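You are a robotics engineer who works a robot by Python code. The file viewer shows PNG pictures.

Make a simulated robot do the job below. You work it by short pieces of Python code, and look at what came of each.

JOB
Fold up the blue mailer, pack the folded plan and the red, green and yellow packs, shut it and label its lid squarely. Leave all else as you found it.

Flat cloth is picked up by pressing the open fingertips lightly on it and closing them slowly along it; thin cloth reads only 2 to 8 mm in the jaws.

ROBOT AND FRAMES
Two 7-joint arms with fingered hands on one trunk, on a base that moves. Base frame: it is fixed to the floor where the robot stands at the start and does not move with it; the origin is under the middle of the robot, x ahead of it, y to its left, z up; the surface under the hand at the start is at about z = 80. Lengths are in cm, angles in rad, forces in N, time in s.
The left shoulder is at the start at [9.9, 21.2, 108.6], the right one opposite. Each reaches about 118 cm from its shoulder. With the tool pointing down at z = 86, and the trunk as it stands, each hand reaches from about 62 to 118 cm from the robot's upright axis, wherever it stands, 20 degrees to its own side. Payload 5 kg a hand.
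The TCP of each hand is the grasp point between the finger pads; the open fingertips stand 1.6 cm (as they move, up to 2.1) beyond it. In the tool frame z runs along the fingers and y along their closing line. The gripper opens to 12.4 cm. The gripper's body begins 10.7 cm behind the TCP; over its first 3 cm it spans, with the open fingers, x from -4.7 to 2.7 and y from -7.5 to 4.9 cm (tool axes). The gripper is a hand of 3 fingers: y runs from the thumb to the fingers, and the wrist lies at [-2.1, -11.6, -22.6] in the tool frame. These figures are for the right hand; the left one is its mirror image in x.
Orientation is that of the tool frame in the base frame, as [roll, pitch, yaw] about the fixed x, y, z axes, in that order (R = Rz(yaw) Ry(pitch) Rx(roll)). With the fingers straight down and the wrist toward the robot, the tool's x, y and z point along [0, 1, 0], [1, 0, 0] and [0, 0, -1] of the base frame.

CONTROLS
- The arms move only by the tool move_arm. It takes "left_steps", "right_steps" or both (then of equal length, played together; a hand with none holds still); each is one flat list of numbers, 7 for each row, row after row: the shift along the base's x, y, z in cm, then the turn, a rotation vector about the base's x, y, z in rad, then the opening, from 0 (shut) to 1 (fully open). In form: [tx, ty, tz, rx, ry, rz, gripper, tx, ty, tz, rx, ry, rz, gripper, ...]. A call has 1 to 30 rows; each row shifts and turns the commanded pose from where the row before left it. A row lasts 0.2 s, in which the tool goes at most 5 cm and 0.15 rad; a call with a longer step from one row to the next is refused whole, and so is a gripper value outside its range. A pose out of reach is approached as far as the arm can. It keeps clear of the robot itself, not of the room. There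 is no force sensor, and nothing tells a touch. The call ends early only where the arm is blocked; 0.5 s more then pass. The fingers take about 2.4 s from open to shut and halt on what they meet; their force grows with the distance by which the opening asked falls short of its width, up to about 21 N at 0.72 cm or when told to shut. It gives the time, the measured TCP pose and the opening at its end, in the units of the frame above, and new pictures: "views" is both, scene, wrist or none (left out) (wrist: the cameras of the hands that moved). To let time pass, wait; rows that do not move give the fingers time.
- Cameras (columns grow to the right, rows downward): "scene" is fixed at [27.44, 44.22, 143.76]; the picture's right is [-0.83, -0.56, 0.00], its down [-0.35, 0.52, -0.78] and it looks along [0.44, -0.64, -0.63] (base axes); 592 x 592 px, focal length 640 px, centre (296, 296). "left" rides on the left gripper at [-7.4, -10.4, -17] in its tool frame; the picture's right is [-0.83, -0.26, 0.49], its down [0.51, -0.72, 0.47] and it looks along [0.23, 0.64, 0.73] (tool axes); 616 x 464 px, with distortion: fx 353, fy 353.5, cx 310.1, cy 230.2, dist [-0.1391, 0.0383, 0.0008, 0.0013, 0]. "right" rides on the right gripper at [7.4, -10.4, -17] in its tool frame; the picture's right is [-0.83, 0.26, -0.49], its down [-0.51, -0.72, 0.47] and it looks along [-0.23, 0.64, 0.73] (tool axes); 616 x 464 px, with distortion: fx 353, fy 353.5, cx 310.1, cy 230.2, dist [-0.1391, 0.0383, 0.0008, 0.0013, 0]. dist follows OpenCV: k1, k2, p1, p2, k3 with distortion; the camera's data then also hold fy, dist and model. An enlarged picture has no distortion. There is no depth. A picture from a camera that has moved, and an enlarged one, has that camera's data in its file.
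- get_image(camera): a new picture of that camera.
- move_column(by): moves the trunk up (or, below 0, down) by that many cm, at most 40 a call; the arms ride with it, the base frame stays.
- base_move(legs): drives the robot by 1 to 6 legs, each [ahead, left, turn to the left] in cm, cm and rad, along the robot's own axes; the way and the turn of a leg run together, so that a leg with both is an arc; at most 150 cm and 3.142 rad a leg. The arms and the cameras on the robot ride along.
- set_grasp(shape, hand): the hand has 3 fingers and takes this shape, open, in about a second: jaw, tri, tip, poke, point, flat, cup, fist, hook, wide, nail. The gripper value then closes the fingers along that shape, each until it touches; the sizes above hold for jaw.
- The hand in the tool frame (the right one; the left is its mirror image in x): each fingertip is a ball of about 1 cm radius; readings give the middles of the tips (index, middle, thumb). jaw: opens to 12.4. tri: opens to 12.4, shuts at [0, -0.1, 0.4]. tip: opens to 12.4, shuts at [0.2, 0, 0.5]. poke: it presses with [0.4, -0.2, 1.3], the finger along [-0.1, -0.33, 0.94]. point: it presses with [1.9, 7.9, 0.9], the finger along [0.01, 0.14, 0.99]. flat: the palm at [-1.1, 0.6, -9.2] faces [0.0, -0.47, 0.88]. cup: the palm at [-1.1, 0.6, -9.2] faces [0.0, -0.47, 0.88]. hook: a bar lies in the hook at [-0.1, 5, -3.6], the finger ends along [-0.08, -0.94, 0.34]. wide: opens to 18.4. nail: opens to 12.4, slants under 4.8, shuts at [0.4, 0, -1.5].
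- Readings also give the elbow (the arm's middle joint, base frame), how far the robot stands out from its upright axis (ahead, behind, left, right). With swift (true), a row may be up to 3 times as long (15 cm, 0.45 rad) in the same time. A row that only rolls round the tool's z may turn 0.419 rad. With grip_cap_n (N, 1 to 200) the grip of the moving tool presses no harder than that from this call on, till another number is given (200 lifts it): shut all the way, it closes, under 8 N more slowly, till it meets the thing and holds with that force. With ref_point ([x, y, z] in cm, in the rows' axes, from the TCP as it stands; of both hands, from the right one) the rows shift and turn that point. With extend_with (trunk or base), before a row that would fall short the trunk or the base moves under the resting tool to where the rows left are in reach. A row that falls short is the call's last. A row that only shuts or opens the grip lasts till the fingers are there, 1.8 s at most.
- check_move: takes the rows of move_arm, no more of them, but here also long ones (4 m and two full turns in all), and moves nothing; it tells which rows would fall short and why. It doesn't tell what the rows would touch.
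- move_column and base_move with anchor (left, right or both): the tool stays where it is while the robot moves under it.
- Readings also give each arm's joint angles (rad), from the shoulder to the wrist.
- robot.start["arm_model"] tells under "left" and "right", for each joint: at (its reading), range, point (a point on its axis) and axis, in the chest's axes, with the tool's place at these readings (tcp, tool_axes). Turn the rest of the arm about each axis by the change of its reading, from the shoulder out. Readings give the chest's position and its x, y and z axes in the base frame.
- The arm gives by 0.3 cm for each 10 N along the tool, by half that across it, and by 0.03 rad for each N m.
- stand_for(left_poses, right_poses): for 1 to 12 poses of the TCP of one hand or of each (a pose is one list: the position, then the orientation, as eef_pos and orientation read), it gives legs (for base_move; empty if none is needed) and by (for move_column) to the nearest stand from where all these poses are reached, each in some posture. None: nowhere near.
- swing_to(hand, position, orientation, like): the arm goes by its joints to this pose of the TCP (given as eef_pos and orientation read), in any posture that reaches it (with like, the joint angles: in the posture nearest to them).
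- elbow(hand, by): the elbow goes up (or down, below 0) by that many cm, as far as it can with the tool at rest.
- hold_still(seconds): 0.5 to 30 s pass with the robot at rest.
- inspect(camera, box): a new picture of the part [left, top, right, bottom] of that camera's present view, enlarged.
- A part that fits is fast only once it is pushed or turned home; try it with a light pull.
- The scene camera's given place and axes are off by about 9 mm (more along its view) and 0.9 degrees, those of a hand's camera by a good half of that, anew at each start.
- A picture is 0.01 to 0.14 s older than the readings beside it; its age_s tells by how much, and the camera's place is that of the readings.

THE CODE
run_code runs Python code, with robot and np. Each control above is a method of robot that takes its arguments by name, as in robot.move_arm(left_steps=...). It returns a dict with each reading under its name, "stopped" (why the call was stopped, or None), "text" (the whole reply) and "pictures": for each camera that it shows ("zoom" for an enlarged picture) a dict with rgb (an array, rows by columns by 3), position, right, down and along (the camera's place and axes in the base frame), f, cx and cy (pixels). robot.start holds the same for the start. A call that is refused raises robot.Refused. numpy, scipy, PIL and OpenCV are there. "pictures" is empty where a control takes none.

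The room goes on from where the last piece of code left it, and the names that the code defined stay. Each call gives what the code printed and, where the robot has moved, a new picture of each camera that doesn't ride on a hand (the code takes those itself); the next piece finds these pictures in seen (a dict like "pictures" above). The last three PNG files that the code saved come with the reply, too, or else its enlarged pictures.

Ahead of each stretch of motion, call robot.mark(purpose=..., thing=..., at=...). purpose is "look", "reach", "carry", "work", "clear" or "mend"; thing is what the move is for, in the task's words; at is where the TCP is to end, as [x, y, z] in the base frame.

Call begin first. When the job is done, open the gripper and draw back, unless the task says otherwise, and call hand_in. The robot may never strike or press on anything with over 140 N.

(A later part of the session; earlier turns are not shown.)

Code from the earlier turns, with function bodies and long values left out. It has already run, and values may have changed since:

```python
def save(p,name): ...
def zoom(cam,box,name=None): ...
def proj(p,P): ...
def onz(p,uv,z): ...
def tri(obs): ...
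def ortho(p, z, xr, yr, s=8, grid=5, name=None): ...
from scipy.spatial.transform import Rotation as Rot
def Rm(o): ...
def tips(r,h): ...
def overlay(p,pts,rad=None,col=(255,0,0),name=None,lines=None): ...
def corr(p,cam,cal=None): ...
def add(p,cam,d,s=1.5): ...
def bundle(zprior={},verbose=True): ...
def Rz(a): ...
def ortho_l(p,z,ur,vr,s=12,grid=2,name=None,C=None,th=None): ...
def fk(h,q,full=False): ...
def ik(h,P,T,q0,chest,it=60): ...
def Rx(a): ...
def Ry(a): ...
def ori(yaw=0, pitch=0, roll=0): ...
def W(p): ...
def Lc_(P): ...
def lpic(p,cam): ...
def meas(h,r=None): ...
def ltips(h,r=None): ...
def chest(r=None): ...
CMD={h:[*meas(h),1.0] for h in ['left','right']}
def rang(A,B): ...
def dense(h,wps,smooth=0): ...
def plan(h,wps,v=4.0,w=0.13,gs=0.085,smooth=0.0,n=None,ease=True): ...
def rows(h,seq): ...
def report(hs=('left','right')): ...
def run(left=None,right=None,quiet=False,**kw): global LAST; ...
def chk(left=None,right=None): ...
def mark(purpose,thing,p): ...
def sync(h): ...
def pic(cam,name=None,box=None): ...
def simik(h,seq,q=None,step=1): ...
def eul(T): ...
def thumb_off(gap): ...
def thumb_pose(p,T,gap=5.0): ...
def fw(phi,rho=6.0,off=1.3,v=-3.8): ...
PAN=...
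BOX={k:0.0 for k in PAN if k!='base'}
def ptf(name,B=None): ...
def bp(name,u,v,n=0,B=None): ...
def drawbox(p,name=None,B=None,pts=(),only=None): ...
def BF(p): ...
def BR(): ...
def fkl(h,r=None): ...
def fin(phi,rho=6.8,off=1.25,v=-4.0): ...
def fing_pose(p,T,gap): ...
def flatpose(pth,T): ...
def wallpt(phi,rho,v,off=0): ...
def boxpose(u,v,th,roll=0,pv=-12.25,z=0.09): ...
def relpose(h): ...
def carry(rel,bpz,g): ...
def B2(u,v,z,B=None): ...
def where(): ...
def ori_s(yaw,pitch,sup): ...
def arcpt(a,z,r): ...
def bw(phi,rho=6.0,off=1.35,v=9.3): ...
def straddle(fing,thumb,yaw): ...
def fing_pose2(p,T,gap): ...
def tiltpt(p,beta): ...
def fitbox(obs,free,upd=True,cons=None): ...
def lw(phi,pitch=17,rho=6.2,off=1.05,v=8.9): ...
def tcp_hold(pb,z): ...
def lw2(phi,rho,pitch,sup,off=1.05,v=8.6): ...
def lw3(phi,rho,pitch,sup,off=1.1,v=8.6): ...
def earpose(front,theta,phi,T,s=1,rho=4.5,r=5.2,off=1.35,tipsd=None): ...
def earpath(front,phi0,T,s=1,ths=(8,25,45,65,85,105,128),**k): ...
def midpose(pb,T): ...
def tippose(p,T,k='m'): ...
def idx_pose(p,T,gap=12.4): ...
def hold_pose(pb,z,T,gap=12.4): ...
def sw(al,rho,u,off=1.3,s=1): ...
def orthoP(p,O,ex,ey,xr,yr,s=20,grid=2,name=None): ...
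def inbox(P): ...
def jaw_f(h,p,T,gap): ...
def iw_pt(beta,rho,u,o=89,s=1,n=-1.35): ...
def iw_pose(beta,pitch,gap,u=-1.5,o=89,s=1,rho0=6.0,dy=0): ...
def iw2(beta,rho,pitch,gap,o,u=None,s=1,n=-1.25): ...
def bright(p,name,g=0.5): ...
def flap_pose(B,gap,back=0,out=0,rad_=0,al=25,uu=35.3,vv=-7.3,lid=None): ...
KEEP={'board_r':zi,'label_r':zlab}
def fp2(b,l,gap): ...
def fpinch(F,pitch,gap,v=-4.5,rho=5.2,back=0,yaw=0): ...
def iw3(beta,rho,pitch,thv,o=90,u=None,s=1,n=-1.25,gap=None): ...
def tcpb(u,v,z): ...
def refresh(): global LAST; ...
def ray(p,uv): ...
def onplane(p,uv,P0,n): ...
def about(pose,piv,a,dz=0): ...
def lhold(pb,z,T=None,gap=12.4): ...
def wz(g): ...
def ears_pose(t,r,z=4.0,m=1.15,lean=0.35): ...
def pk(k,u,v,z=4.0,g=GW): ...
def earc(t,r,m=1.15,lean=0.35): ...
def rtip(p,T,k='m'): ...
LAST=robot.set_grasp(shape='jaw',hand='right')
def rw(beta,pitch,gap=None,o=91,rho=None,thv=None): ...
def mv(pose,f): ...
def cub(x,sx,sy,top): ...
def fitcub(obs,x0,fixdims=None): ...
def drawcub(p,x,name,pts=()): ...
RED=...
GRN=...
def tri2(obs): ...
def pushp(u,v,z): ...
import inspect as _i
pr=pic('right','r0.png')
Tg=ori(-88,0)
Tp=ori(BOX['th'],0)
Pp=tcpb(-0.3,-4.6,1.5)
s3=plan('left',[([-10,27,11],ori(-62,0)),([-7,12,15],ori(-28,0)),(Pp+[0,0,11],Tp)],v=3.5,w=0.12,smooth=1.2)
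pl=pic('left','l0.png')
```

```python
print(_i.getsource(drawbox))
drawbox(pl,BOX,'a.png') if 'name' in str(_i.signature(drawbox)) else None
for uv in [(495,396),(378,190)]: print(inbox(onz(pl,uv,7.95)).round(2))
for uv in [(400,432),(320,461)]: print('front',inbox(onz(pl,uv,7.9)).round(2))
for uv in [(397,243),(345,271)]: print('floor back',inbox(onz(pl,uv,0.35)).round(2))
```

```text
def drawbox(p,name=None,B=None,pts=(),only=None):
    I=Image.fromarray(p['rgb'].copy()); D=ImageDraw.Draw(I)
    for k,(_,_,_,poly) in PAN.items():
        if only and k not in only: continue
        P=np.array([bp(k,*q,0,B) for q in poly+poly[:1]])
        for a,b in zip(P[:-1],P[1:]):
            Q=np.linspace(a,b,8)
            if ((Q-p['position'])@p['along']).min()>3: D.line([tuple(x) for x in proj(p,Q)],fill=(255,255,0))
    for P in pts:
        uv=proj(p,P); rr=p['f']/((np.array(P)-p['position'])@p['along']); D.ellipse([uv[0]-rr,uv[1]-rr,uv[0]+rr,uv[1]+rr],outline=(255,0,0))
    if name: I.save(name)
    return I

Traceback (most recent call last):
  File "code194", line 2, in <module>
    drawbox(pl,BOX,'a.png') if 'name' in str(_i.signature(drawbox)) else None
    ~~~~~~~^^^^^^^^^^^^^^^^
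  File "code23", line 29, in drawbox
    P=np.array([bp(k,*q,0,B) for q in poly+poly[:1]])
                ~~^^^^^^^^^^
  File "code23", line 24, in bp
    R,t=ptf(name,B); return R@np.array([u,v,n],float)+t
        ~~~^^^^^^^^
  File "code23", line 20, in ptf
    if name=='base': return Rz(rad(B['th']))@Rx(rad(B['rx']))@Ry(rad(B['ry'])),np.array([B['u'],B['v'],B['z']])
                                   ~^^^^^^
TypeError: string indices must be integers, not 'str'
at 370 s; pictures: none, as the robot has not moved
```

```python
drawbox(pl,'a.png',BOX,pts=ltips('left'))
for uv in [(495,396),(378,190)]: print(inbox(onz(pl,uv,7.95)).round(2))
for uv in [(400,432),(320,461)]: print('front',inbox(onz(pl,uv,7.9)).round(2))
for uv in [(397,243),(345,271)]: print('floor back',inbox(onz(pl,uv,0.35)).round(2))
print({k:v for k,v in PAN.items()})
```

```text
[ -8.92 -12.07   7.86]
[  8.   -11.84   7.86]
front [-8.74 -6.38  7.81]
front [-8.7  -0.95  7.81]
floor back [  7.46 -10.81   0.26]
floor back [ 7.48 -4.92  0.26]
{'base': (None, None, None, [(-8, -12.25), (8, -12.25), (8, 12.25), (-8, 12.25)]), 'F': ('base', (-8, 0), (0, 1, 0), [(-8, -12.1), (-15.73, -12.1), (-15.73, 12.1), (-8, 12.1)]), 'B': ('base', (8, 0), (0, -1, 0), [(8, -12.1), (15.9, -12.1), (15.9, 12.1), (8, 12.1)]), 'lid': ('B', (15.9, 0), (0, -1, 0), [(15.9, -11.25), (31.4, -11.25), (31.4, 11.25), (15.9, 11.25)]), 'T': ('lid', (31.35, 0), (0, -1, 0), [(31.35, -10.8), (36.8, -10.8), (38.1, -10.2), (38.7, -8.8), (38.7, 8.8), (38.1, 10.2), (36.8, 10.8), (31.35, 10.8)]), 'eFL': ('F', (0, 11.95), (1, 0, 0), [(-8.3, 11.95), (-8.4, 19.3), (-8.7, 19.6), (-13.95, 19.6), (-15.17, 17.05), (-15.5, 11.95)]), 'eBL': ('B', (0, 11.95), (1, 0, 0), [(8.3, 11.95), (8.4, 19.3), (8.7, 19.6), (14.0, 19.6), (15.17, 17.05), (15.5, 11.95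)]), 'dL': ('lid', (0, 11.1), (1, 0, 0), [(16.2, 11.1), (16.8, 13), (18.2, 15), (20.2, 16.8), (22.65, 18.17), (28.2, 18.17), (30.7, 11.1)]), 'oL': ('base', (0, 12.25), (1, 0, 0), [(-8.08, 12.25), (-8.08, 20.1), (8.08, 20.1), (8.08, 12.25)]), 'sL': ('oL', (0, 20.1), (1, 0, 0), [(-7.7, 20.1), (-7.7, 20.75), (7.7, 20.75), (7.7, 20.1)]), 'iL': ('sL', (0, 20.75), (1, 0, 0), [(-7.65, 20.75), (-7.35, 28.52), (-5.7, 28.52), (-5.5, 28.85), (-2.9, 28.85), (-2.7, 28.52), (2.7, 28.52), (2.9, 28.85), (5.5, 28.85), (5.7, 28.52), (7.35, 28.52), (7.65, 20.75)]), 'eFR': ('F', (0, -11.95), (-1, 0, 0), [(-8.3, -11.95), (-8.4, -19.3), (-8.7, -19.6), (-13.95, -19.6), (-15.17, -17.05), (-15.5, -11.95)]), 'eBR': ('B', (0, -11.95), (-1, 0, 0), [(8.3, -11.95), (8.4, -19.3), (8.7, -19.6), (14.0, -19.6), (15.17, -17.05), (15.5, -11.95)]), 'dR': ('lid', (0, -11.1), (-1, 0, 0), [(16.2, -11.1), (16.8, -13), (18.2, -15), (20.2, -16.8), (22.65, -18.17), (28.2, -18.17), (30.7, -11.1)]), 'oR': ('base', (0, -12.25), (-1, 0, 0), [(-8.08, -12.25), (-8.08, -20.1), (8.08, -20.1), (8.08, -12.25)]), 'sR': ('oR', (0, -20.1), (-1, 0, 0), [(-7.7, -20.1), (-7.7, -20.75), (7.7, -20.75), (7.7, -20.1)]), 'iR': ('sR', (0, -20.75), (-1, 0, 0), [(-7.65, -20.75), (-7.35, -28.52), (-5.7, -28.52), (-5.5, -28.85), (-2.9, -28.85), (-2.7, -28.52), (2.7, -28.52), (2.9, -28.85), (5.5, -28.85), (5.7, -28.52), (7.35, -28.52), (7.65, -20.75)])}
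at 370 s; pictures: a.png
```

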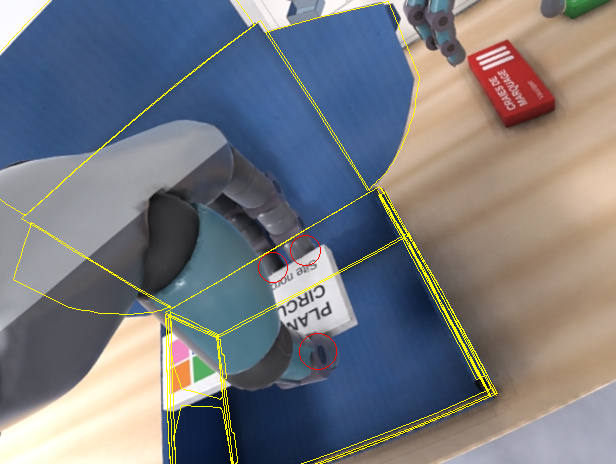

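```python
plr=pl; zr=pic('left','zr.png',[440,10,580,150])
Pp=tcpb(-0.1,-4.5,1.7)
run(left=plan('left',[(Pp,Tp)],v=2.5))
ps=pic('scene','s0.png',[180,200,440,460])
```

```text
left tcp [-3.17 -8.23  1.93] err [-0.18 -0.16  0.14] rot [-0.004 -0.     0.   ] gap 4.78 tips [[0.11, -9.31, 1.45], [0.28, -6.74, 1.51], [-6.72, -8.06, 1.72]] q [1.765, 0.361, -1.155, 1.892, 0.607, -1.714, 1.189]
at 371 s; pictures: scene, zr.png, s0.png
```

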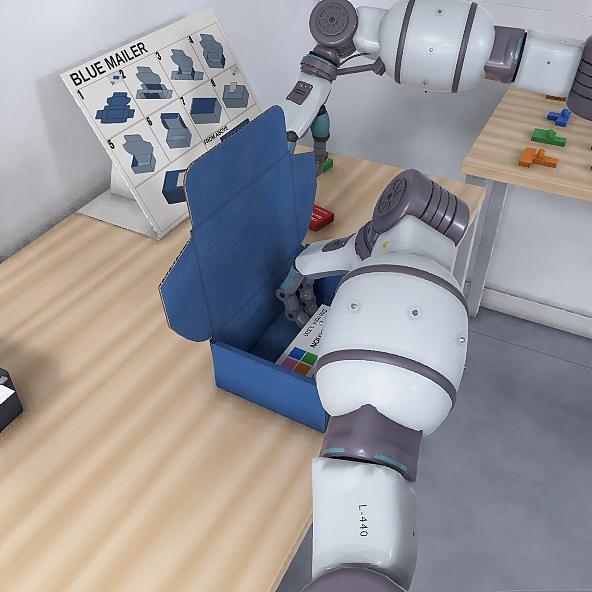

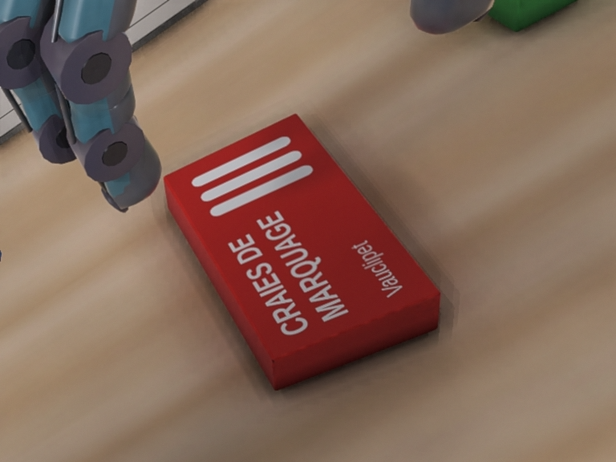

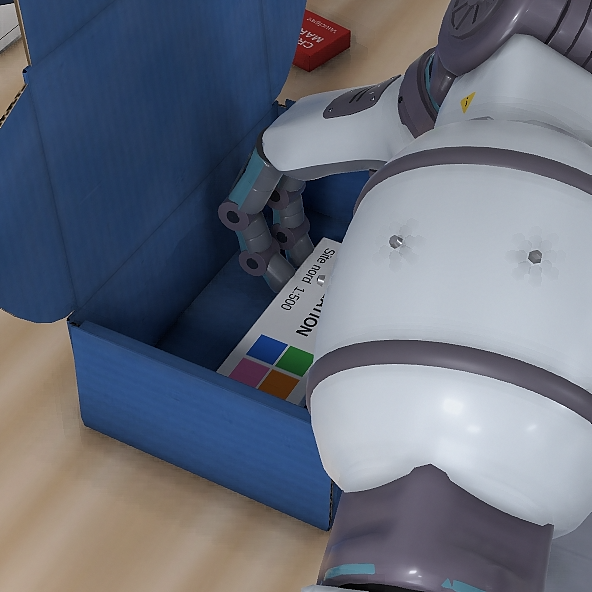

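```python
zr2=pic('right','zr2.png',[160,230,360,400])
xr=fitcub([(zr,-1,1,1,(272,360)),(zr,-1,1,0,(276,390)),(zr,-1,-1,1,(440,291)),(zr,-1,-1,0,(438,327)),(zr,1,1,1,(164,176)),(zr,1,-1,1,(296,114))],list(RED)+[0.05],fixdims=np.array([12.18,5.07,1.53]))
xr2=fitcub([(pr,-1,1,1,(213,252)),(pr,-1,-1,1,(176,315))],RED,fixdims=np.array([12.18,5.07,1.53]))
q0=np.array(LAST['left_joint angles'])
sv=list(CMD['left'])
for yaw,pit,rol in [(61,2,0),(-119,2,0),(-29,2,0)]:
    s=plan('left',[(Pp+[0,0,12],Tp),([5,25,18],ori(yaw/2,0)),([31.7,42.7,10],ori(yaw,pit,rol)),([31.7,42.7,1.5],ori(yaw,pit,rol))],v=4)
    print(yaw); simik('left',s,step=6)
print(robot.start['arm_model']['left'])
```

```text
[ 15.56 -35.05 -15.63  12.18   5.07   1.53  -0.88] [[1, -1], [0, 0], [0, 2], [-1, 0], [-1, 0], [0, -1]]
[ 14.87 -34.72 -16.86  12.18   5.07   1.53] [[0, 1], [0, -1]]
61
0 [-3.  -8.1  3.1] [ 1.93  0.41 -1.33  1.89  0.74 -1.63  1.31] 0.0 0.0 elbow [-24.  37.  17.]
6 [-0.1  4.  15.3] [ 2.3   0.61 -1.5   1.9   1.05 -1.59  1.44] 0.0 0.0 elbow [-27.  46.  33.]
12 [ 6.2 25.8 17.6] [ 2.31  0.84 -1.47  1.76  1.03 -1.65  1.41] 0.0 0.0 elbow [-33.  54.  33.]
18 [25.  38.3 12. ] [ 2.19  0.57 -1.4   0.98  0.82 -1.53  1.31] 0.0 0.0 elbow [-26.  44.  29.]
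23 [31.7 42.7  1.5] [ 2.13  0.17 -1.19  0.1   0.59 -1.19  1.12] 0.3 0.0 elbow [-20.  26.  26.]
-119
0 [-3.  -8.1  3.1] [ 1.93  0.41 -1.33  1.89  0.74 -1.63  1.31] 0.0 0.0 elbow [-24.  37.  17.]
6 [-0.1  4.  15.3] [ 2.15  0.69 -1.31  1.89  1.15 -1.34  0.79] 0.0 0.0 elbow [-29.  49.  28.]
12 [ 6.2 25.8 17.6] [ 2.02  0.86 -1.03  1.47  1.72 -1.39 -0.51] 0.0 0.0 elbow [-34.  55.  24.]
17 [21.9 36.2 12.9] [ 2.19  0.43 -1.    0.35  1.68 -1.85 -1.66] 5.2 0.03 elbow [-23.  38.  30.]
18 [25.  38.3 12. ] [ 2.2   0.44 -0.98  0.35  1.64 -1.92 -1.77] 9.7 0.06 elbow [-23.  39.  31.]
19 [28.1 40.3 11.1] [ 2.21  0.45 -0.98  0.35  1.58 -1.98 -1.88] 14.2 0.1 elbow [-23.  39.  31.]
20 [31.3 42.4 10.1] [ 2.21  0.46 -0.98  0.35  1.52 -1.99 -2.  ] 17.2 0.18 elbow [-24.  40.  31.]
21 [31.7 42.7  6.7] [ 2.18  0.46 -0.97  0.35  1.48 -1.99 -2.05] 18.0 0.18 elbow [-24.  40.  30.]
22 [31.7 42.7  2.8] [ 2.15  0.45 -0.95  0.35  1.45 -1.99 -2.08] 18.7 0.17 elbow [-24.  40.  28.]
23 [31.7 42.7  1.5] [ 2.13  0.45 -0.93  0.35  1.42 -1.99 -2.09] 18.9 0.17 elbow [-24.  40.  28.]
-29
0 [-3.  -8.1  3.1] [ 1.93  0.41 -1.33  1.89  0.74 -1.63  1.31] 0.0 0.0 elbow [-24.  37.  17.]
6 [-0.1  4.  15.3] [ 2.22  0.66 -1.39  1.91  1.06 -1.46  1.13] 0.0 0.0 elbow [-28.  48.  30.]
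12 [ 6.2 25.8 17.6] [ 2.08  0.94 -1.17  1.73  1.24 -1.32  0.5 ] 0.0 0.0 elbow [-37.  58.  26.]
18 [25.  38.3 12. ] [ 2.03  0.65 -0.99  0.87  1.36 -1.2  -0.32] 0.0 0.0 elbow [-28.  48.  24.]
20 [31.3 42.4 10.1] [ 2.22  0.33 -0.89  0.05  1.39 -1.16 -0.89] 2.0 0.01 elbow [-22.  34.  32.]
21 [31.7 42.7  6.7] [ 2.18  0.33 -0.88  0.05  1.39 -1.13 -0.91] 2.5 0.01 elbow [-22.  34.  30.]
22 [31.7 42.7  2.8] [ 2.14  0.33 -0.86  0.05  1.4  -1.1  -0.93] 2.6 0.01 elbow [-22.  34.  28.]
23 [31.7 42.7  1.5] [ 2.12  0.33 -0.86  0.05  1.41 -1.08 -0.94] 2.7 0.01 elbow [-22.  34.  27.]
{'at': [1.70309, 0.54367, -0.51121, 1.87029, 0.71489, -1.93295, 0.63251], 'range': [[-1.15192, 2.96706], [-0.40143, 2.56563], [-2.56563, 2.56563], [0.03491, 2.51327], [-2.86234, 2.86234], [-2.00713, 2.00713], [-3.00197, 3.00197]], 'point': [[2.0, 12.79, 0.0], [2.0, 21.17, 0.0], [14.18, 28.6, 1.62], [43.07, 44.41, 8.63], [44.42, 37.93, 21.62], [40.8, 21.34, 46.38], [46.06, 21.34, 44.79]], 'axis': [[0.0, -1.0, 0.0], [-0.132, 0.0, 0.9912], [-0.8484, -0.5172, -0.113], [0.5117, -0.7464, -0.4254], [0.1207, 0.5527, -0.8246], [-0.1712, -0.8066, -0.5657], [-0.9571, 0.0001, 0.2896]], 'slides': [False, False, False, False, False, False, False], 'tcp': [63.45, 19.2, 35.01], 'tool_axes': [[0.0, 1.0, -0.0001], [0.8073, 0.0, 0.5901], [0.5901, -0.0001, -0.8073]]}
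at 371 s; pictures: zr2.png
```

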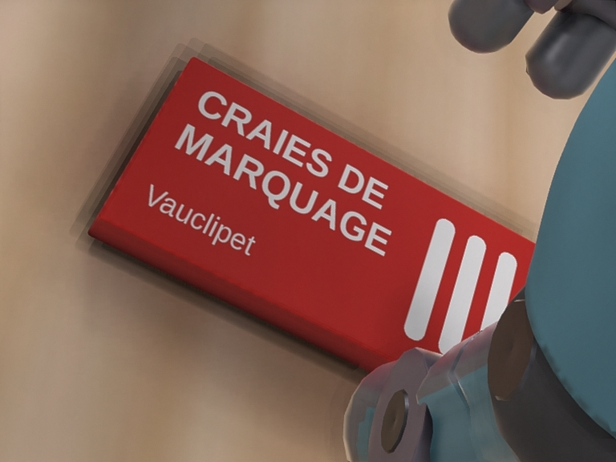

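```python
mark('clear','folded plan',[-3,27,16])
run(left=[(CMD['left'][0],Tp,6.4/12.4)],quiet=True)
sL=plan('left',[(Pp+[-0.2,0,11.5],Tp),([-4,10,16],ori(5,0)),([-1,28,17],ori(18,0),0.6)],v=4,smooth=1)
TRd=ori(73.5,2)
Pr=np.array([14.87,-34.72,1.42])+0.2*TRd[:,0]
sR=plan('right',[(Pr+[0,0,2],TRd,0.58),(Pr,TRd,0.58)],v=1.5,smooth=0.5)
sR=[tuple(CMD['right'])]*(len(sL)-len(sR))+sR
mark('reach','red pack',Pr)
run(left=sL,right=sR)
pr=pic('right','r0.png')
```

```text
left tcp [-1.14 27.87 17.23] err [-0.14 -0.13  0.23] rot [-0.002  0.003  0.003] gap 7.41 tips [[3.56, 28.58, 16.72], [2.74, 30.79, 16.73], [-5.63, 26.32, 16.85]] q [1.929, 0.946, -0.972, 1.981, 0.944, -1.742, 1.122]
right tcp [ 14.6  -34.74   1.64] err [-0.08 -0.07  0.22] rot [-0.009  0.003  0.002] gap 7.14 tips [[15.06, -30.04, 1.23], [17.45, -30.75, 1.26], [13.3, -39.2, 1.23]] q [2.079, 0.752, -1.431, 0.935, 2.086, -1.283, -1.203]
at 376 s; pictures: scene, r0.png
```

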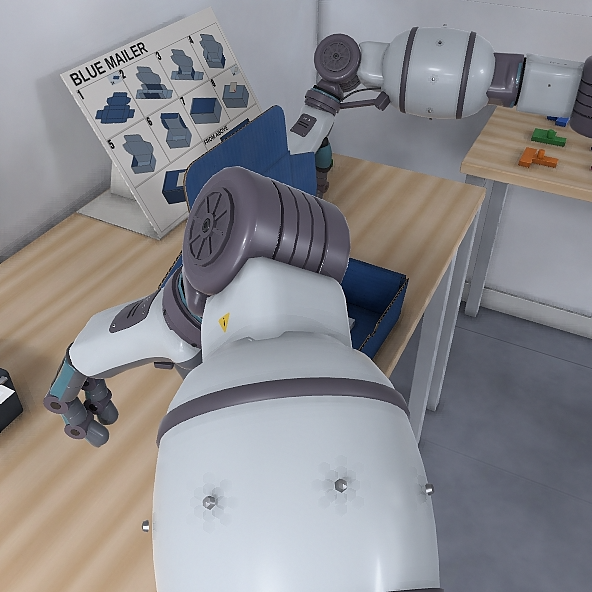

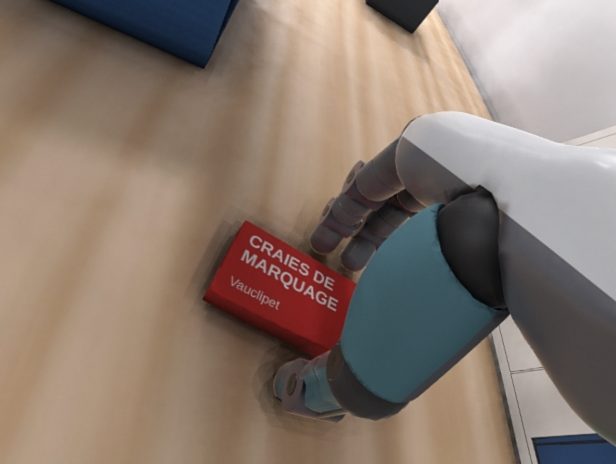

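```python
run(right=[(Pr+[0,0,-0.08],TRd,0.53),(Pr+[0,0,-0.08],TRd,0.0)][:1],quiet=True)
run(right=[(CMD['right'][0],TRd,0.0)])
Tp=ori(BOX['th'],2)
PpR=tcpb(-0.2,-0.2,2.7)
mark('carry','red pack',PpR)
run(right=plan('right',[(Pr+[0,0,1.5],TRd),(Pr+[-1.5,0,4],ori(71,2))],v=1.3,smooth=0.5))
pr=pic('right','r0.png'); pl=pic('left','l0.png')
```

```text
right tcp [ 14.65 -34.89   1.63] err [-0.03 -0.23  0.29] rot [-0.012  0.004  0.002] gap 4.3 tips [[14.49, -32.21, 1.32], [16.99, -32.79, 1.29], [13.62, -38.53, 1.16]] q [2.08, 0.75, -1.433, 0.934, 2.084, -1.285, -1.203]
right tcp [ 13.1  -34.66   5.48] err [-0.08  0.    0.06] rot [0.001 0.004 0.001] gap 4.22 tips [[13.18, -31.91, 5.21], [15.37, -32.68, 5.03], [11.88, -38.18, 4.95]] q [2.128, 0.817, -1.443, 1.049, 2.087, -1.264, -1.096]
at 381 s; pictures: scene, r0.png, l0.png
```

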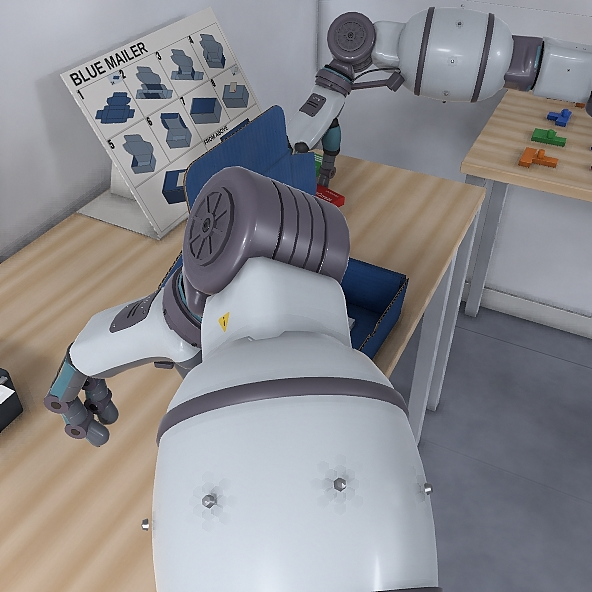

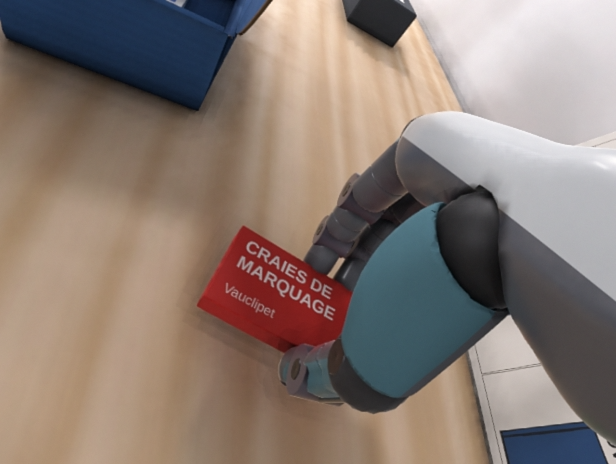

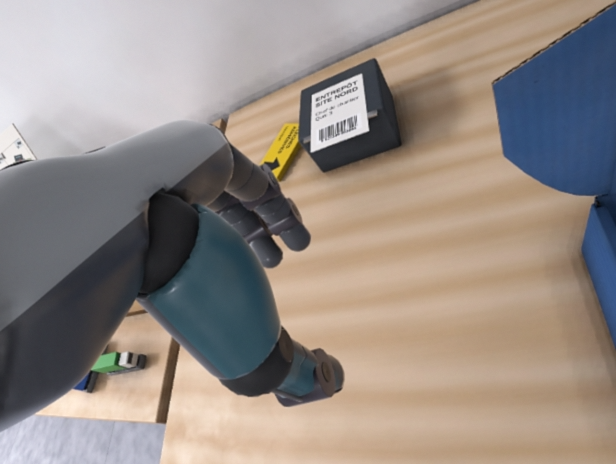

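```python
zg=pic('right','zg.png',[180,200,400,420])
x=fitcub([(pr,-1,1,1,(244,226)),(pr,-1,-1,1,(200,296)),(pr,-1,-1,0,(196,305))],[13.3,-34.7,-19,12.18,5.07,1.53,4],fixdims=np.array([12.18,5.07,1.53]))
drawcub(zg,x,'a.png',pts=ltips('right'))
pic('scene','s0.png',[290,140,370,220]);
```

```text
[ 13.   -35.01 -21.75  12.18   5.07   1.53   3.48] [[0, 0], [2, -1], [-2, 1]]
at 381 s; pictures: zg.png, a.png, s0.png
```

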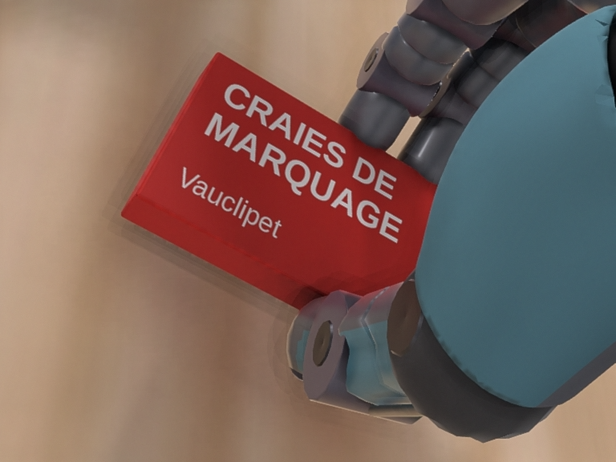

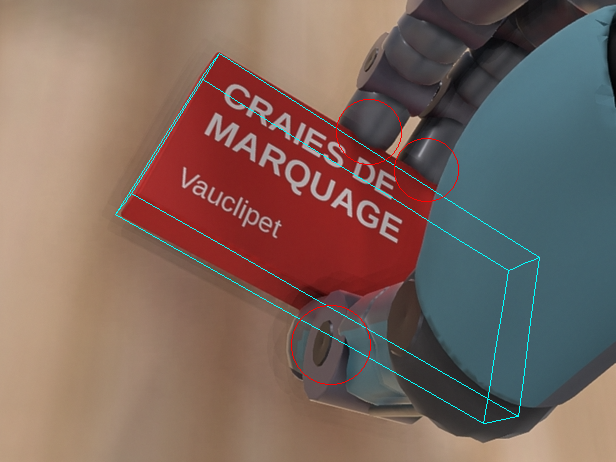

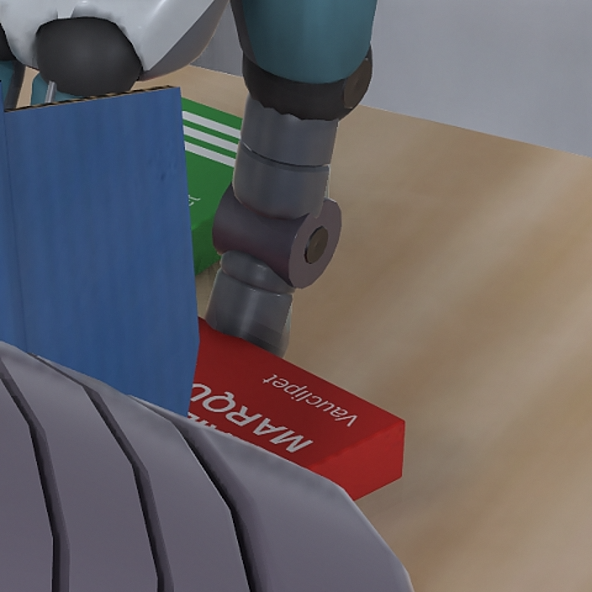

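```python
Tp=ori(BOX['th']+2,2)
sR=plan('right',[([-1,-33,11],ori(42,2)),([-4,-19,13],ori(12,2)),(PpR+[-0.1,0,9.5],Tp)],v=3.5,w=0.12,smooth=1.2)
simik('right',sR,step=3)
run(right=sR)
pr=pic('right','r0.png')
```

```text
0 [ 12.1 -34.5   5.8] [ 2.01  0.84 -1.23  1.12  1.93 -1.3  -0.99] 0.0 0.0 elbow [-34. -54.  23.]
3 [  2.8 -33.4   9.5] [ 1.86  1.07 -1.03  1.63  1.67 -1.18 -0.39] 0.0 0.0 elbow [-43. -62.  22.]
6 [ -2.2 -27.6  11.8] [ 1.86  1.11 -1.03  1.93  1.35 -1.18  0.25] 0.0 0.0 elbow [-45. -63.  22.]
9 [ -3.7 -18.2  12.8] [ 1.98  0.97 -1.15  2.08  1.06 -1.38  0.84] 0.0 0.0 elbow [-39. -59.  23.]
12 [-3.3 -8.2 12.5] [ 2.13  0.77 -1.34  2.06  0.97 -1.5   1.19] 0.0 0.0 elbow [-31. -52.  27.]
14 [-3.  -3.8 12.3] [ 2.2   0.67 -1.43  2.02  0.96 -1.54  1.33] 0.0 0.0 elbow [-28. -48.  29.]
right tcp [-2.96 -3.93 12.26] err [ 0.05 -0.16 -0.03] rot [0.003 0.004 0.007] gap 4.09 tips [[-0.25, -3.17, 11.97], [-0.27, -5.55, 11.76], [-6.73, -4.05, 11.78]] q [2.344, 0.674, -1.616, 2.019, 1.03, -1.419, 1.396]
at 384 s; pictures: scene, r0.png
```

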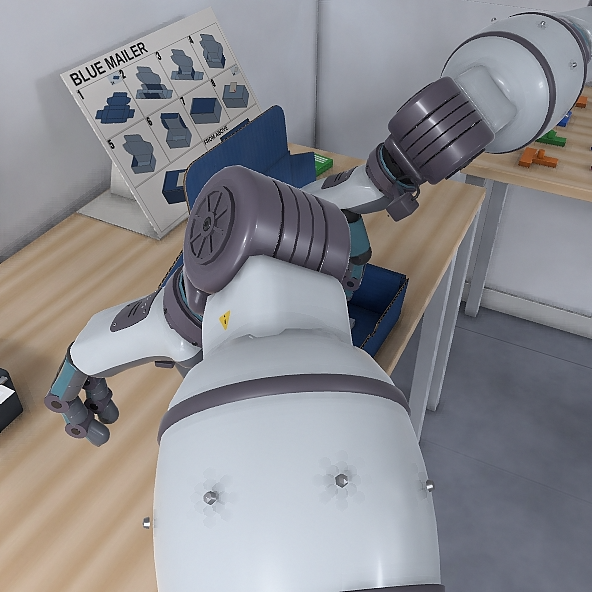

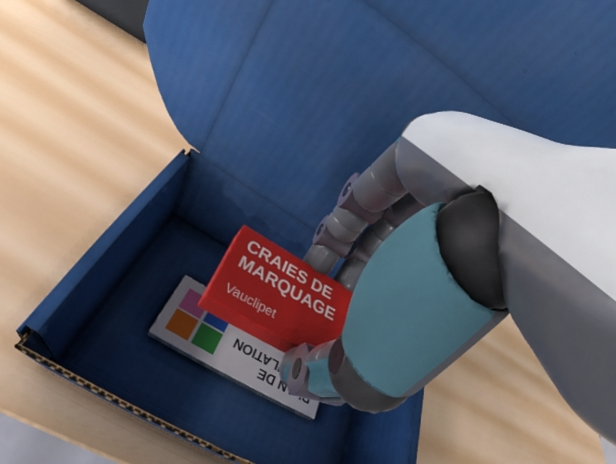

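```python
P=[onz(pr,uv,1.25) for uv in [(186,275),(148,331),(315,417)]]
print(np.round(P,2)); c=(P[0]+P[2])/2; print('centre',c.round(2),inbox(c).round(2), np.degrees(np.arctan2(*(P[1]-P[2])[[1,0]])))
x=fitcub([(pr,1,1,1,(244,226)),(pr,1,-1,1,(200,296)),(pr,1,-1,0,(196,305))][:0]+[(pr,-1,1,1,(244,226)),(pr,-1,-1,1,(200,296)),(pr,-1,-1,0,(196,305))],[-3,-3.7,-91,12.18,5.07,1.53,11],fixdims=np.array([12.18,5.07,1.53]))
```

```text
[[  0.41   3.59   1.25]
 [ -5.04   3.93   1.25]
 [ -5.5  -10.97   1.25]]
centre [-2.55 -3.69  1.25] [ 0.16 -0.1   1.16] 88.20273228970656
[ -3.25  -3.85 -92.8   12.18   5.07   1.53  10.43] [[0, 0], [2, -1], [-2, 0]]
at 384 s; pictures: none, as the robot has not moved
```

```python
Pq=np.array([-2.6,-3.65,2.8])
run(right=plan('right',[(Pq+[0,0,5],ori(0.3,2)),(Pq,ori(0.5,2))],v=2.2,smooth=0.5))
mark('clear','red pack',Pq+[0,0,10])
run(right=[(Pq,CMD['right'][1],6.3/12.4)],quiet=True)
# out of the box and over to the green pack
TG=ori(-10,2)
Pg=np.array([20.3,-51,1.42])
sR=plan('right',[(Pq+[-0.3,0,10],ori(0,2))],v=3)
run(right=sR)
pr=pic('right','r0.png')
```

```text
right tcp [-2.66 -3.68  2.9 ] err [-0.06 -0.03  0.1 ] rot [0.005 0.002 0.002] gap 4.08 tips [[-0.0, -2.81, 2.47], [0.05, -5.28, 2.41], [-6.42, -3.83, 2.41]] q [2.248, 0.67, -1.698, 2.019, 0.881, -1.339, 1.456]
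right tcp [-3.03 -3.79 12.82] err [-0.13 -0.14  0.02] rot [0.002 0.007 0.004] gap 6.34 tips [[1.1, -2.93, 12.41], [1.02, -5.39, 12.41], [-7.22, -3.77, 12.4]] q [2.368, 0.672, -1.618, 2.014, 1.052, -1.419, 1.391]
at 389 s; pictures: scene, r0.png
```

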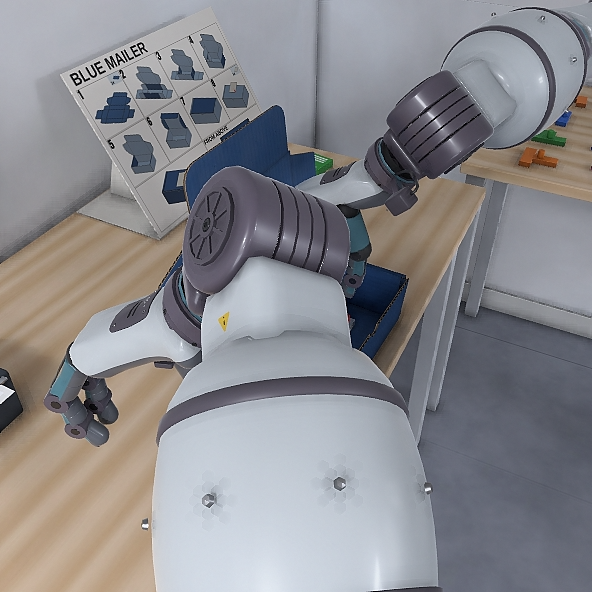

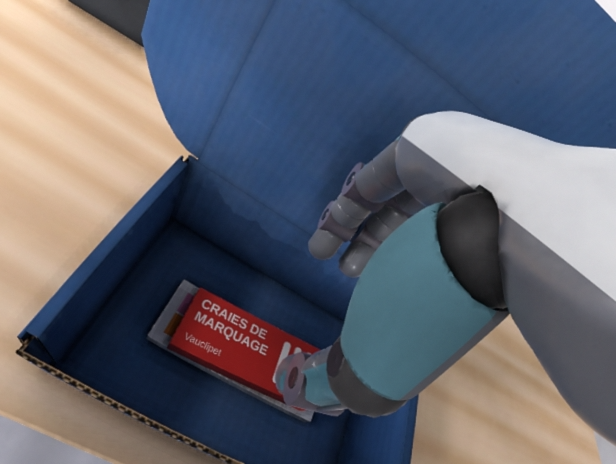

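```python
sR=plan('right',[([-4,-19,13.5],ori(-3,2)),([-1,-33,12],ori(-6,2)),(Pg+[-1,0.5,6.5],TG,0.62),(Pg+[0,0,4.5],TG,0.62)],v=4,smooth=1.2)
simik('right',sR,step=4)
mark('reach','green pack',Pg)
run(right=sR)
pr=pic('right','r0.png'); zg=pic('right','zg.png',[200,220,400,420])
```

```text
0 [-3.  -4.9 12.9] [ 2.27  0.69 -1.5   2.03  1.   -1.49  1.35] 0.0 0.0 elbow [-29. -49.  31.]
4 [ -3.5 -19.9  13.3] [ 2.14  0.98 -1.33  2.1   1.01 -1.47  1.15] 0.0 0.0 elbow [-38. -59.  27.]
8 [  0.6 -33.9  11.7] [ 2.    1.13 -1.2   1.95  1.03 -1.34  0.91] 0.0 0.0 elbow [-45. -63.  25.]
12 [ 11.6 -43.8   9.5] [ 1.94  1.03 -1.13  1.55  1.03 -1.23  0.65] 0.0 0.0 elbow [-41. -61.  23.]
16 [ 20.3 -51.    5.9] [ 1.92  0.88 -1.05  1.15  1.02 -1.13  0.4 ] 0.0 0.0 elbow [-36. -56.  21.]
right tcp [ 20.25 -50.87   6.03] err [-0.05  0.13  0.11] rot [0.    0.    0.006] gap 7.59 tips [[25.05, -50.92, 5.65], [24.72, -53.28, 5.78], [15.44, -50.11, 5.57]] q [2.229, 0.922, -1.63, 1.14, 1.3, -0.923, 0.49]
at 393 s; pictures: scene, r0.png, zg.png
```

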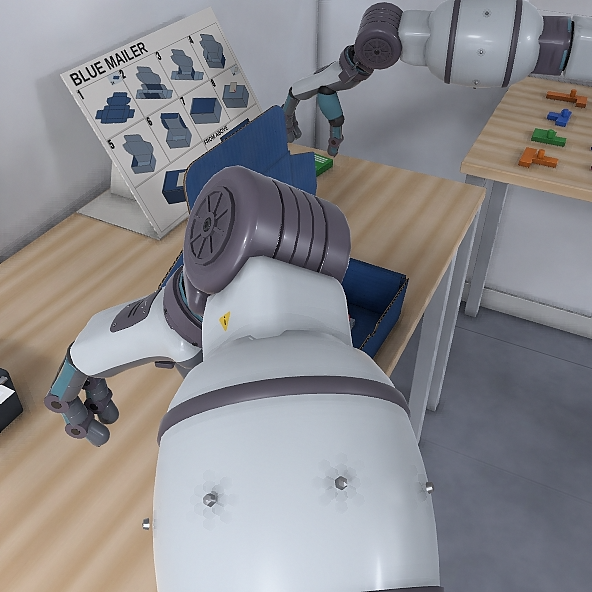

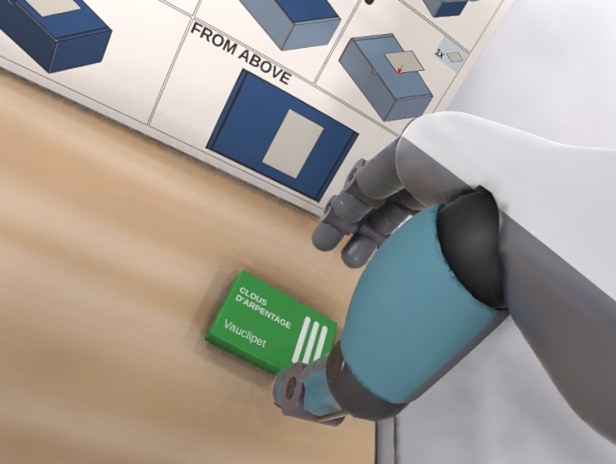

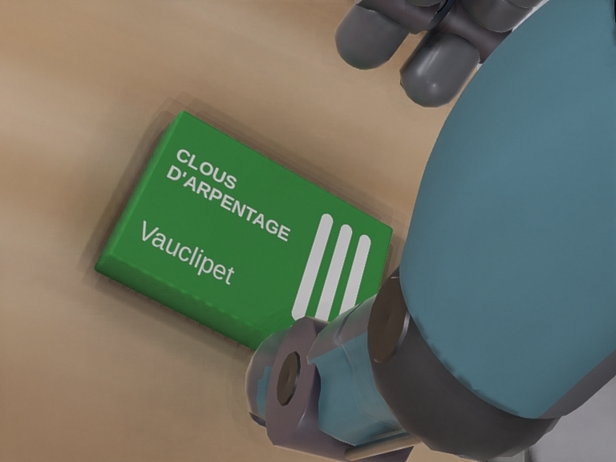

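```python
xg=fitcub([(zg,-1,1,1,(183,110)),(zg,-1,-1,1,(107,247)),(zg,-1,-1,0,(94,268)),(zg,1,1,1,(392,226))],list(GRN)+[0.0],fixdims=None)
xg=fitcub([(zg,-1,1,1,(183,110)),(zg,-1,-1,1,(107,247)),(zg,-1,-1,0,(94,268)),(zg,1,1,1,(392,226))],list(GRN))
KEEP['above2']=pic('right','za.png',[185,30,385,220])
KEEP['step8']=pic('right','zb.png',[320,10,480,140])
```

```text
[  19.19  -49.62 -100.32    6.96    4.26    1.51    2.48] [[-1, -2], [4, 2], [-1, -1], [-1, 1]]
[  20.27  -50.64 -100.32    7.92    4.84    1.71] [[-1, -2], [4, 2], [-1, -1], [-1, 1]]
at 393 s; pictures: za.png, zb.png
```

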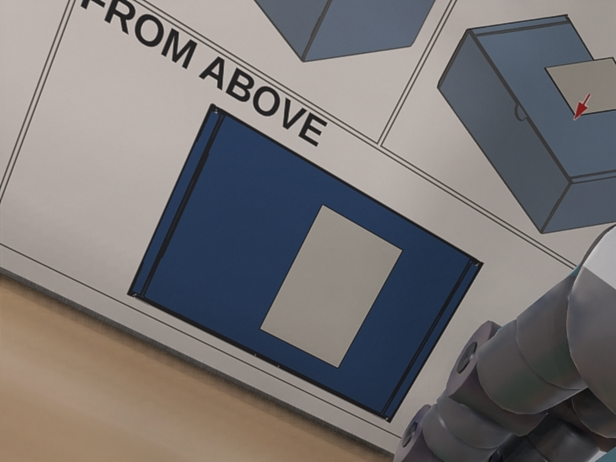

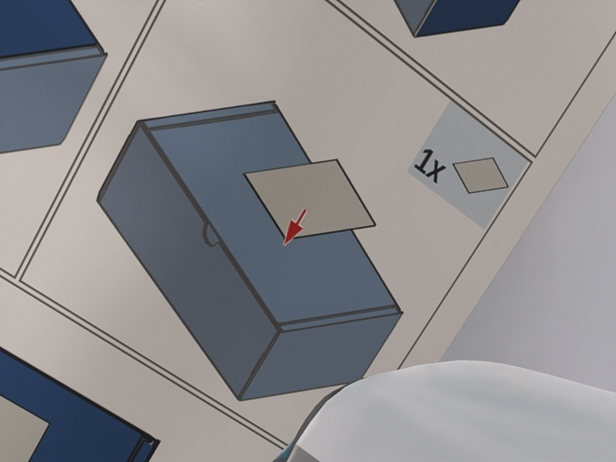

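```python
import cv2
src=np.float32([(213,103),(484,264),(391,422),(128,294)]); dst=np.float32([(8.15,12.4),(8.15,-12.4),(-8.15,-12.4),(-8.15,12.4)])
H=cv2.getPerspectiveTransform(src,dst)
L=cv2.perspectiveTransform(np.float32([[(323,205),(402,250),(338,368),(260,328)]]),H)[0]; print(L.round(2),L.mean(0))
print(cv2.perspectiveTransform(np.float32([[(256,355),(278,366),(223,110),(141,298)]]),H)[0].round(2))
Pg=np.array([20.25,-50.7,1.38])+0.2*TG[:,0]
run(right=plan('right',[(Pg+[0,0,1.5],TG,0.56),(Pg,TG,0.53)],v=1.5,smooth=0.4),quiet=True)
run(right=[(Pg,TG,0.0)])
PpG=np.array([-2.6,-3.65,2.8+1.53])
mark('carry','green pack',PpG)
run(right=plan('right',[(Pg+[0,0,1.5],TG),(Pg+[-1.5,1,4],TG)],v=1.3,smooth=0.5))
pr=pic('right','r0.png')
```

```text
[[ 5.69  1.84]
 [ 5.73 -5.57]
 [-5.83 -5.65]
 [-5.75  1.87]] [-0.03868866 -1.8771408 ]
[[-8.05  1.15]
 [-8.07 -0.94]
 [ 8.08 11.57]
 [-7.97 11.38]]
right tcp [ 20.12 -50.52   1.76] err [-0.16 -0.02  0.38] rot [0.002 0.003 0.006] gap 4.34 tips [[23.09, -50.11, 1.32], [22.72, -52.6, 1.32], [16.62, -49.87, 1.26]] q [2.168, 0.915, -1.623, 1.14, 1.267, -0.876, 0.52]
right tcp [ 18.6  -49.45   5.42] err [-0.19  0.05  0.04] rot [-0.001 -0.001  0.005] gap 4.27 tips [[21.52, -49.07, 4.98], [21.17, -51.53, 5.22], [15.05, -48.75, 4.92]] q [2.231, 0.953, -1.635, 1.23, 1.255, -0.932, 0.565]
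at 399 s; pictures: scene, r0.png
```

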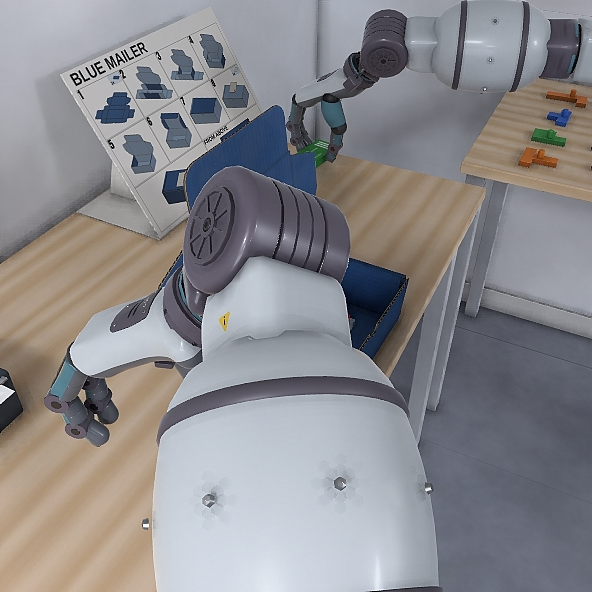

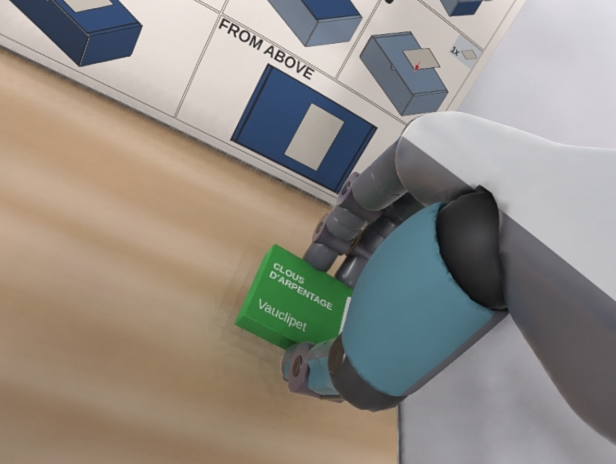

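```python
LABEL_TARGET=(0.0,-1.88)
x=fitcub([(pr,-1,1,1,(276,243)),(pr,-1,-1,1,(242,309)),(pr,-1,-1,0,(235,321))],[18.5,-49.5,-100,7.85,4.8,1.55,3.8],fixdims=np.array([7.85,4.8,1.55]))
Tp=ori(-1.5,2)
sR=plan('right',[([-1,-33,12],ori(-6,2)),([-4,-19,13.5],ori(-3,2)),(PpG+[-0.3,0,8],Tp)],v=3.5,smooth=1.2)
run(right=sR)
pr=pic('right','r0.png')
```

```text
[  18.67  -49.59 -101.85    7.85    4.8     1.55    3.63] [[0, 0], [2, 1], [-2, -1]]
right tcp [-3.05 -3.63 12.36] err [-0.15  0.02  0.03] rot [0.003 0.001 0.002] gap 4.26 tips [[-0.22, -2.83, 11.91], [-0.21, -5.32, 12.15], [-6.67, -3.45, 11.88]] q [2.354, 0.667, -1.618, 2.021, 1.026, -1.436, 1.426]
at 403 s; pictures: scene, r0.png
```

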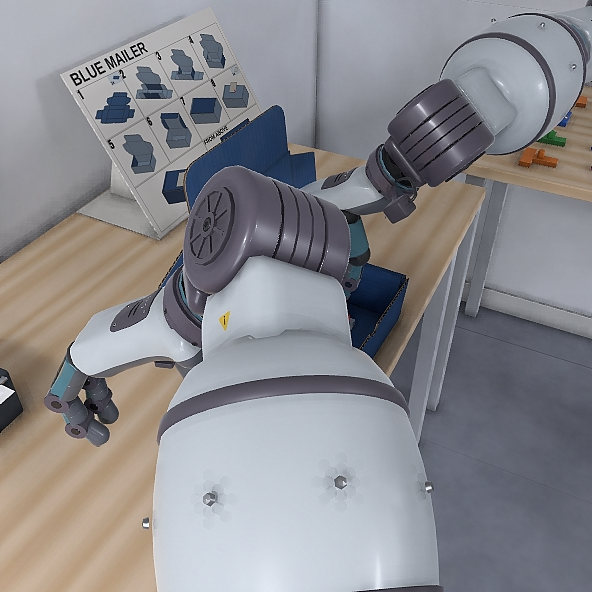

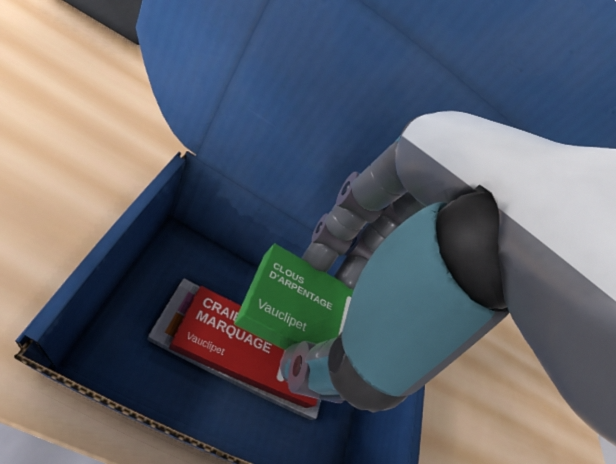

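```python
xr=fitcub([(pr,-1,1,1,(198,287)),(pr,-1,-1,1,(172,337)),(pr,-1,-1,0,(169,346))],[-2.7,-3.7,-92,12.0,4.9,1.53,1.3],fixdims=np.array([12.0,4.9,1.53]))
print([onz(pr,uv,2.8).round(2) for uv in [(198,287),(172,337)]])
Pq=np.array([-2.6,-3.65,2.85+1.6])
run(right=plan('right',[(Pq+[0,0,4],ori(-0.5,2)),(Pq,ori(-0.5,2))],v=2.0,smooth=0.5))
mark('clear','green pack',Pq+[0,0,9])
run(right=[(Pq,CMD['right'][1],6.3/12.4)],quiet=True)
run(right=plan('right',[(Pq+[-0.3,0,8.5],ori(0,2))],v=3))
pr=pic('right','r0.png')
```

```text
[ -1.84  -3.84 -89.41  12.     4.9    1.53  -1.04] [[0, 0], [0, 2], [0, -2]]
[array([-0.6 ,  2.31,  2.8 ]), array([-4.96,  2.35,  2.8 ])]
right tcp [-2.7  -3.77  4.56] err [-0.1  -0.12  0.11] rot [ 0.005  0.    -0.002] gap 4.12 tips [[0.14, -3.04, 4.26], [0.23, -5.34, 4.16], [-6.27, -3.76, 4.05]] q [2.25, 0.667, -1.676, 2.021, 0.895, -1.372, 1.463]
right tcp [-2.98 -3.66 12.89] err [-0.08 -0.01 -0.06] rot [ 0.005 -0.003 -0.003] gap 6.23 tips [[1.12, -2.87, 12.58], [1.11, -5.17, 12.59], [-7.24, -3.61, 12.39]] q [2.358, 0.672, -1.606, 2.019, 1.038, -1.429, 1.396]
at 407 s; pictures: scene, r0.png
```

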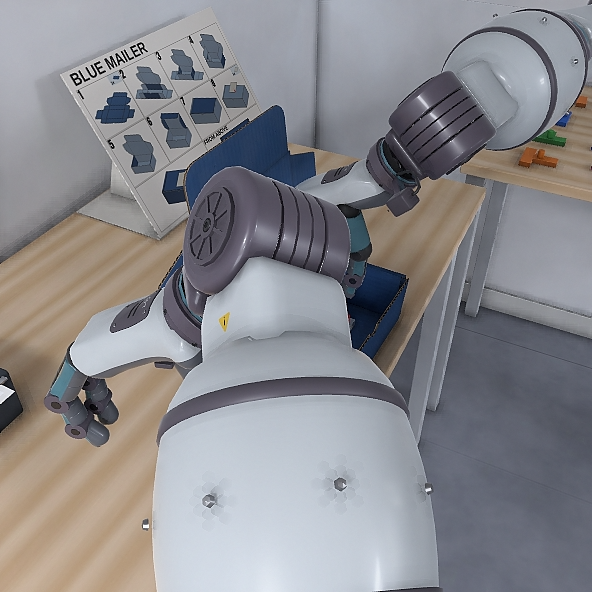

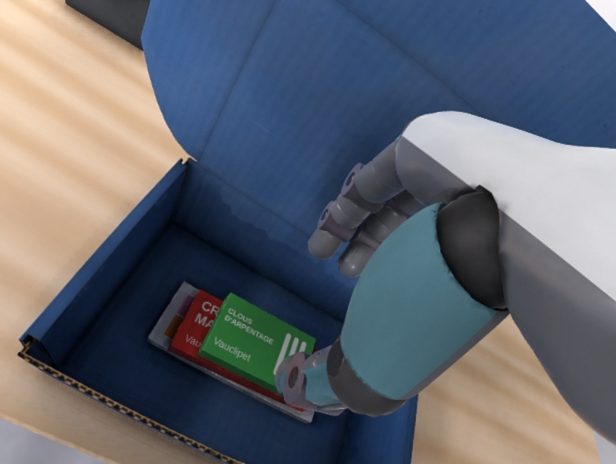

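```python
zy=pic('left','zy.png',[240,50,420,200])
TY=ori(61,2)
Py=np.array([33,42,1.45])+1.5*TY[:,0]
sL=plan('left',[([15,38,15],ori(42,2)),(Py+[-1,0,7],TY,0.62),(Py,TY,0.6)],v=4,smooth=1.2)
chk(left=sL)
simik('left',sL,step=3)
print(robot.stand_for(left_poses=[list(W(Py))+list(Rot.from_matrix(Rz(0.129)@TY).as_euler('xyz'))])['text'])
```

```text
every row is in reach
left fingertips at the last pose, as now bent (base frame): [[92.7, 43.4, 81.3], [90.4, 44.2, 81.3], [88.4, 34.9, 81.1]]
0 [ 0.1 28.7 16.9] [ 2.08  0.99 -1.17  1.95  0.99 -1.65  1.18] 0.0 0.0 elbow [-39.  59.  26.]
3 [ 9.5 34.6 15.7] [ 2.2   0.91 -1.36  1.66  0.94 -1.6   1.27] 0.0 0.0 elbow [-36.  57.  29.]
6 [19.2 39.3 13.2] [ 2.19  0.74 -1.39  1.28  0.85 -1.56  1.3 ] 0.0 0.0 elbow [-30.  51.  28.]
9 [28.7 42.1  8.7] [ 2.15  0.45 -1.32  0.69  0.72 -1.45  1.25] 0.0 0.0 elbow [-23.  39.  27.]
12 [31.7 42.7  1.4] [ 2.13  0.18 -1.2   0.11  0.6  -1.19  1.12] 0.2 0.0 elbow [-20.  26.  26.]
legs: [[22.5, 0.0, 0.0]]
by: 0.0
at 407 s; pictures: scene, zy.png
```

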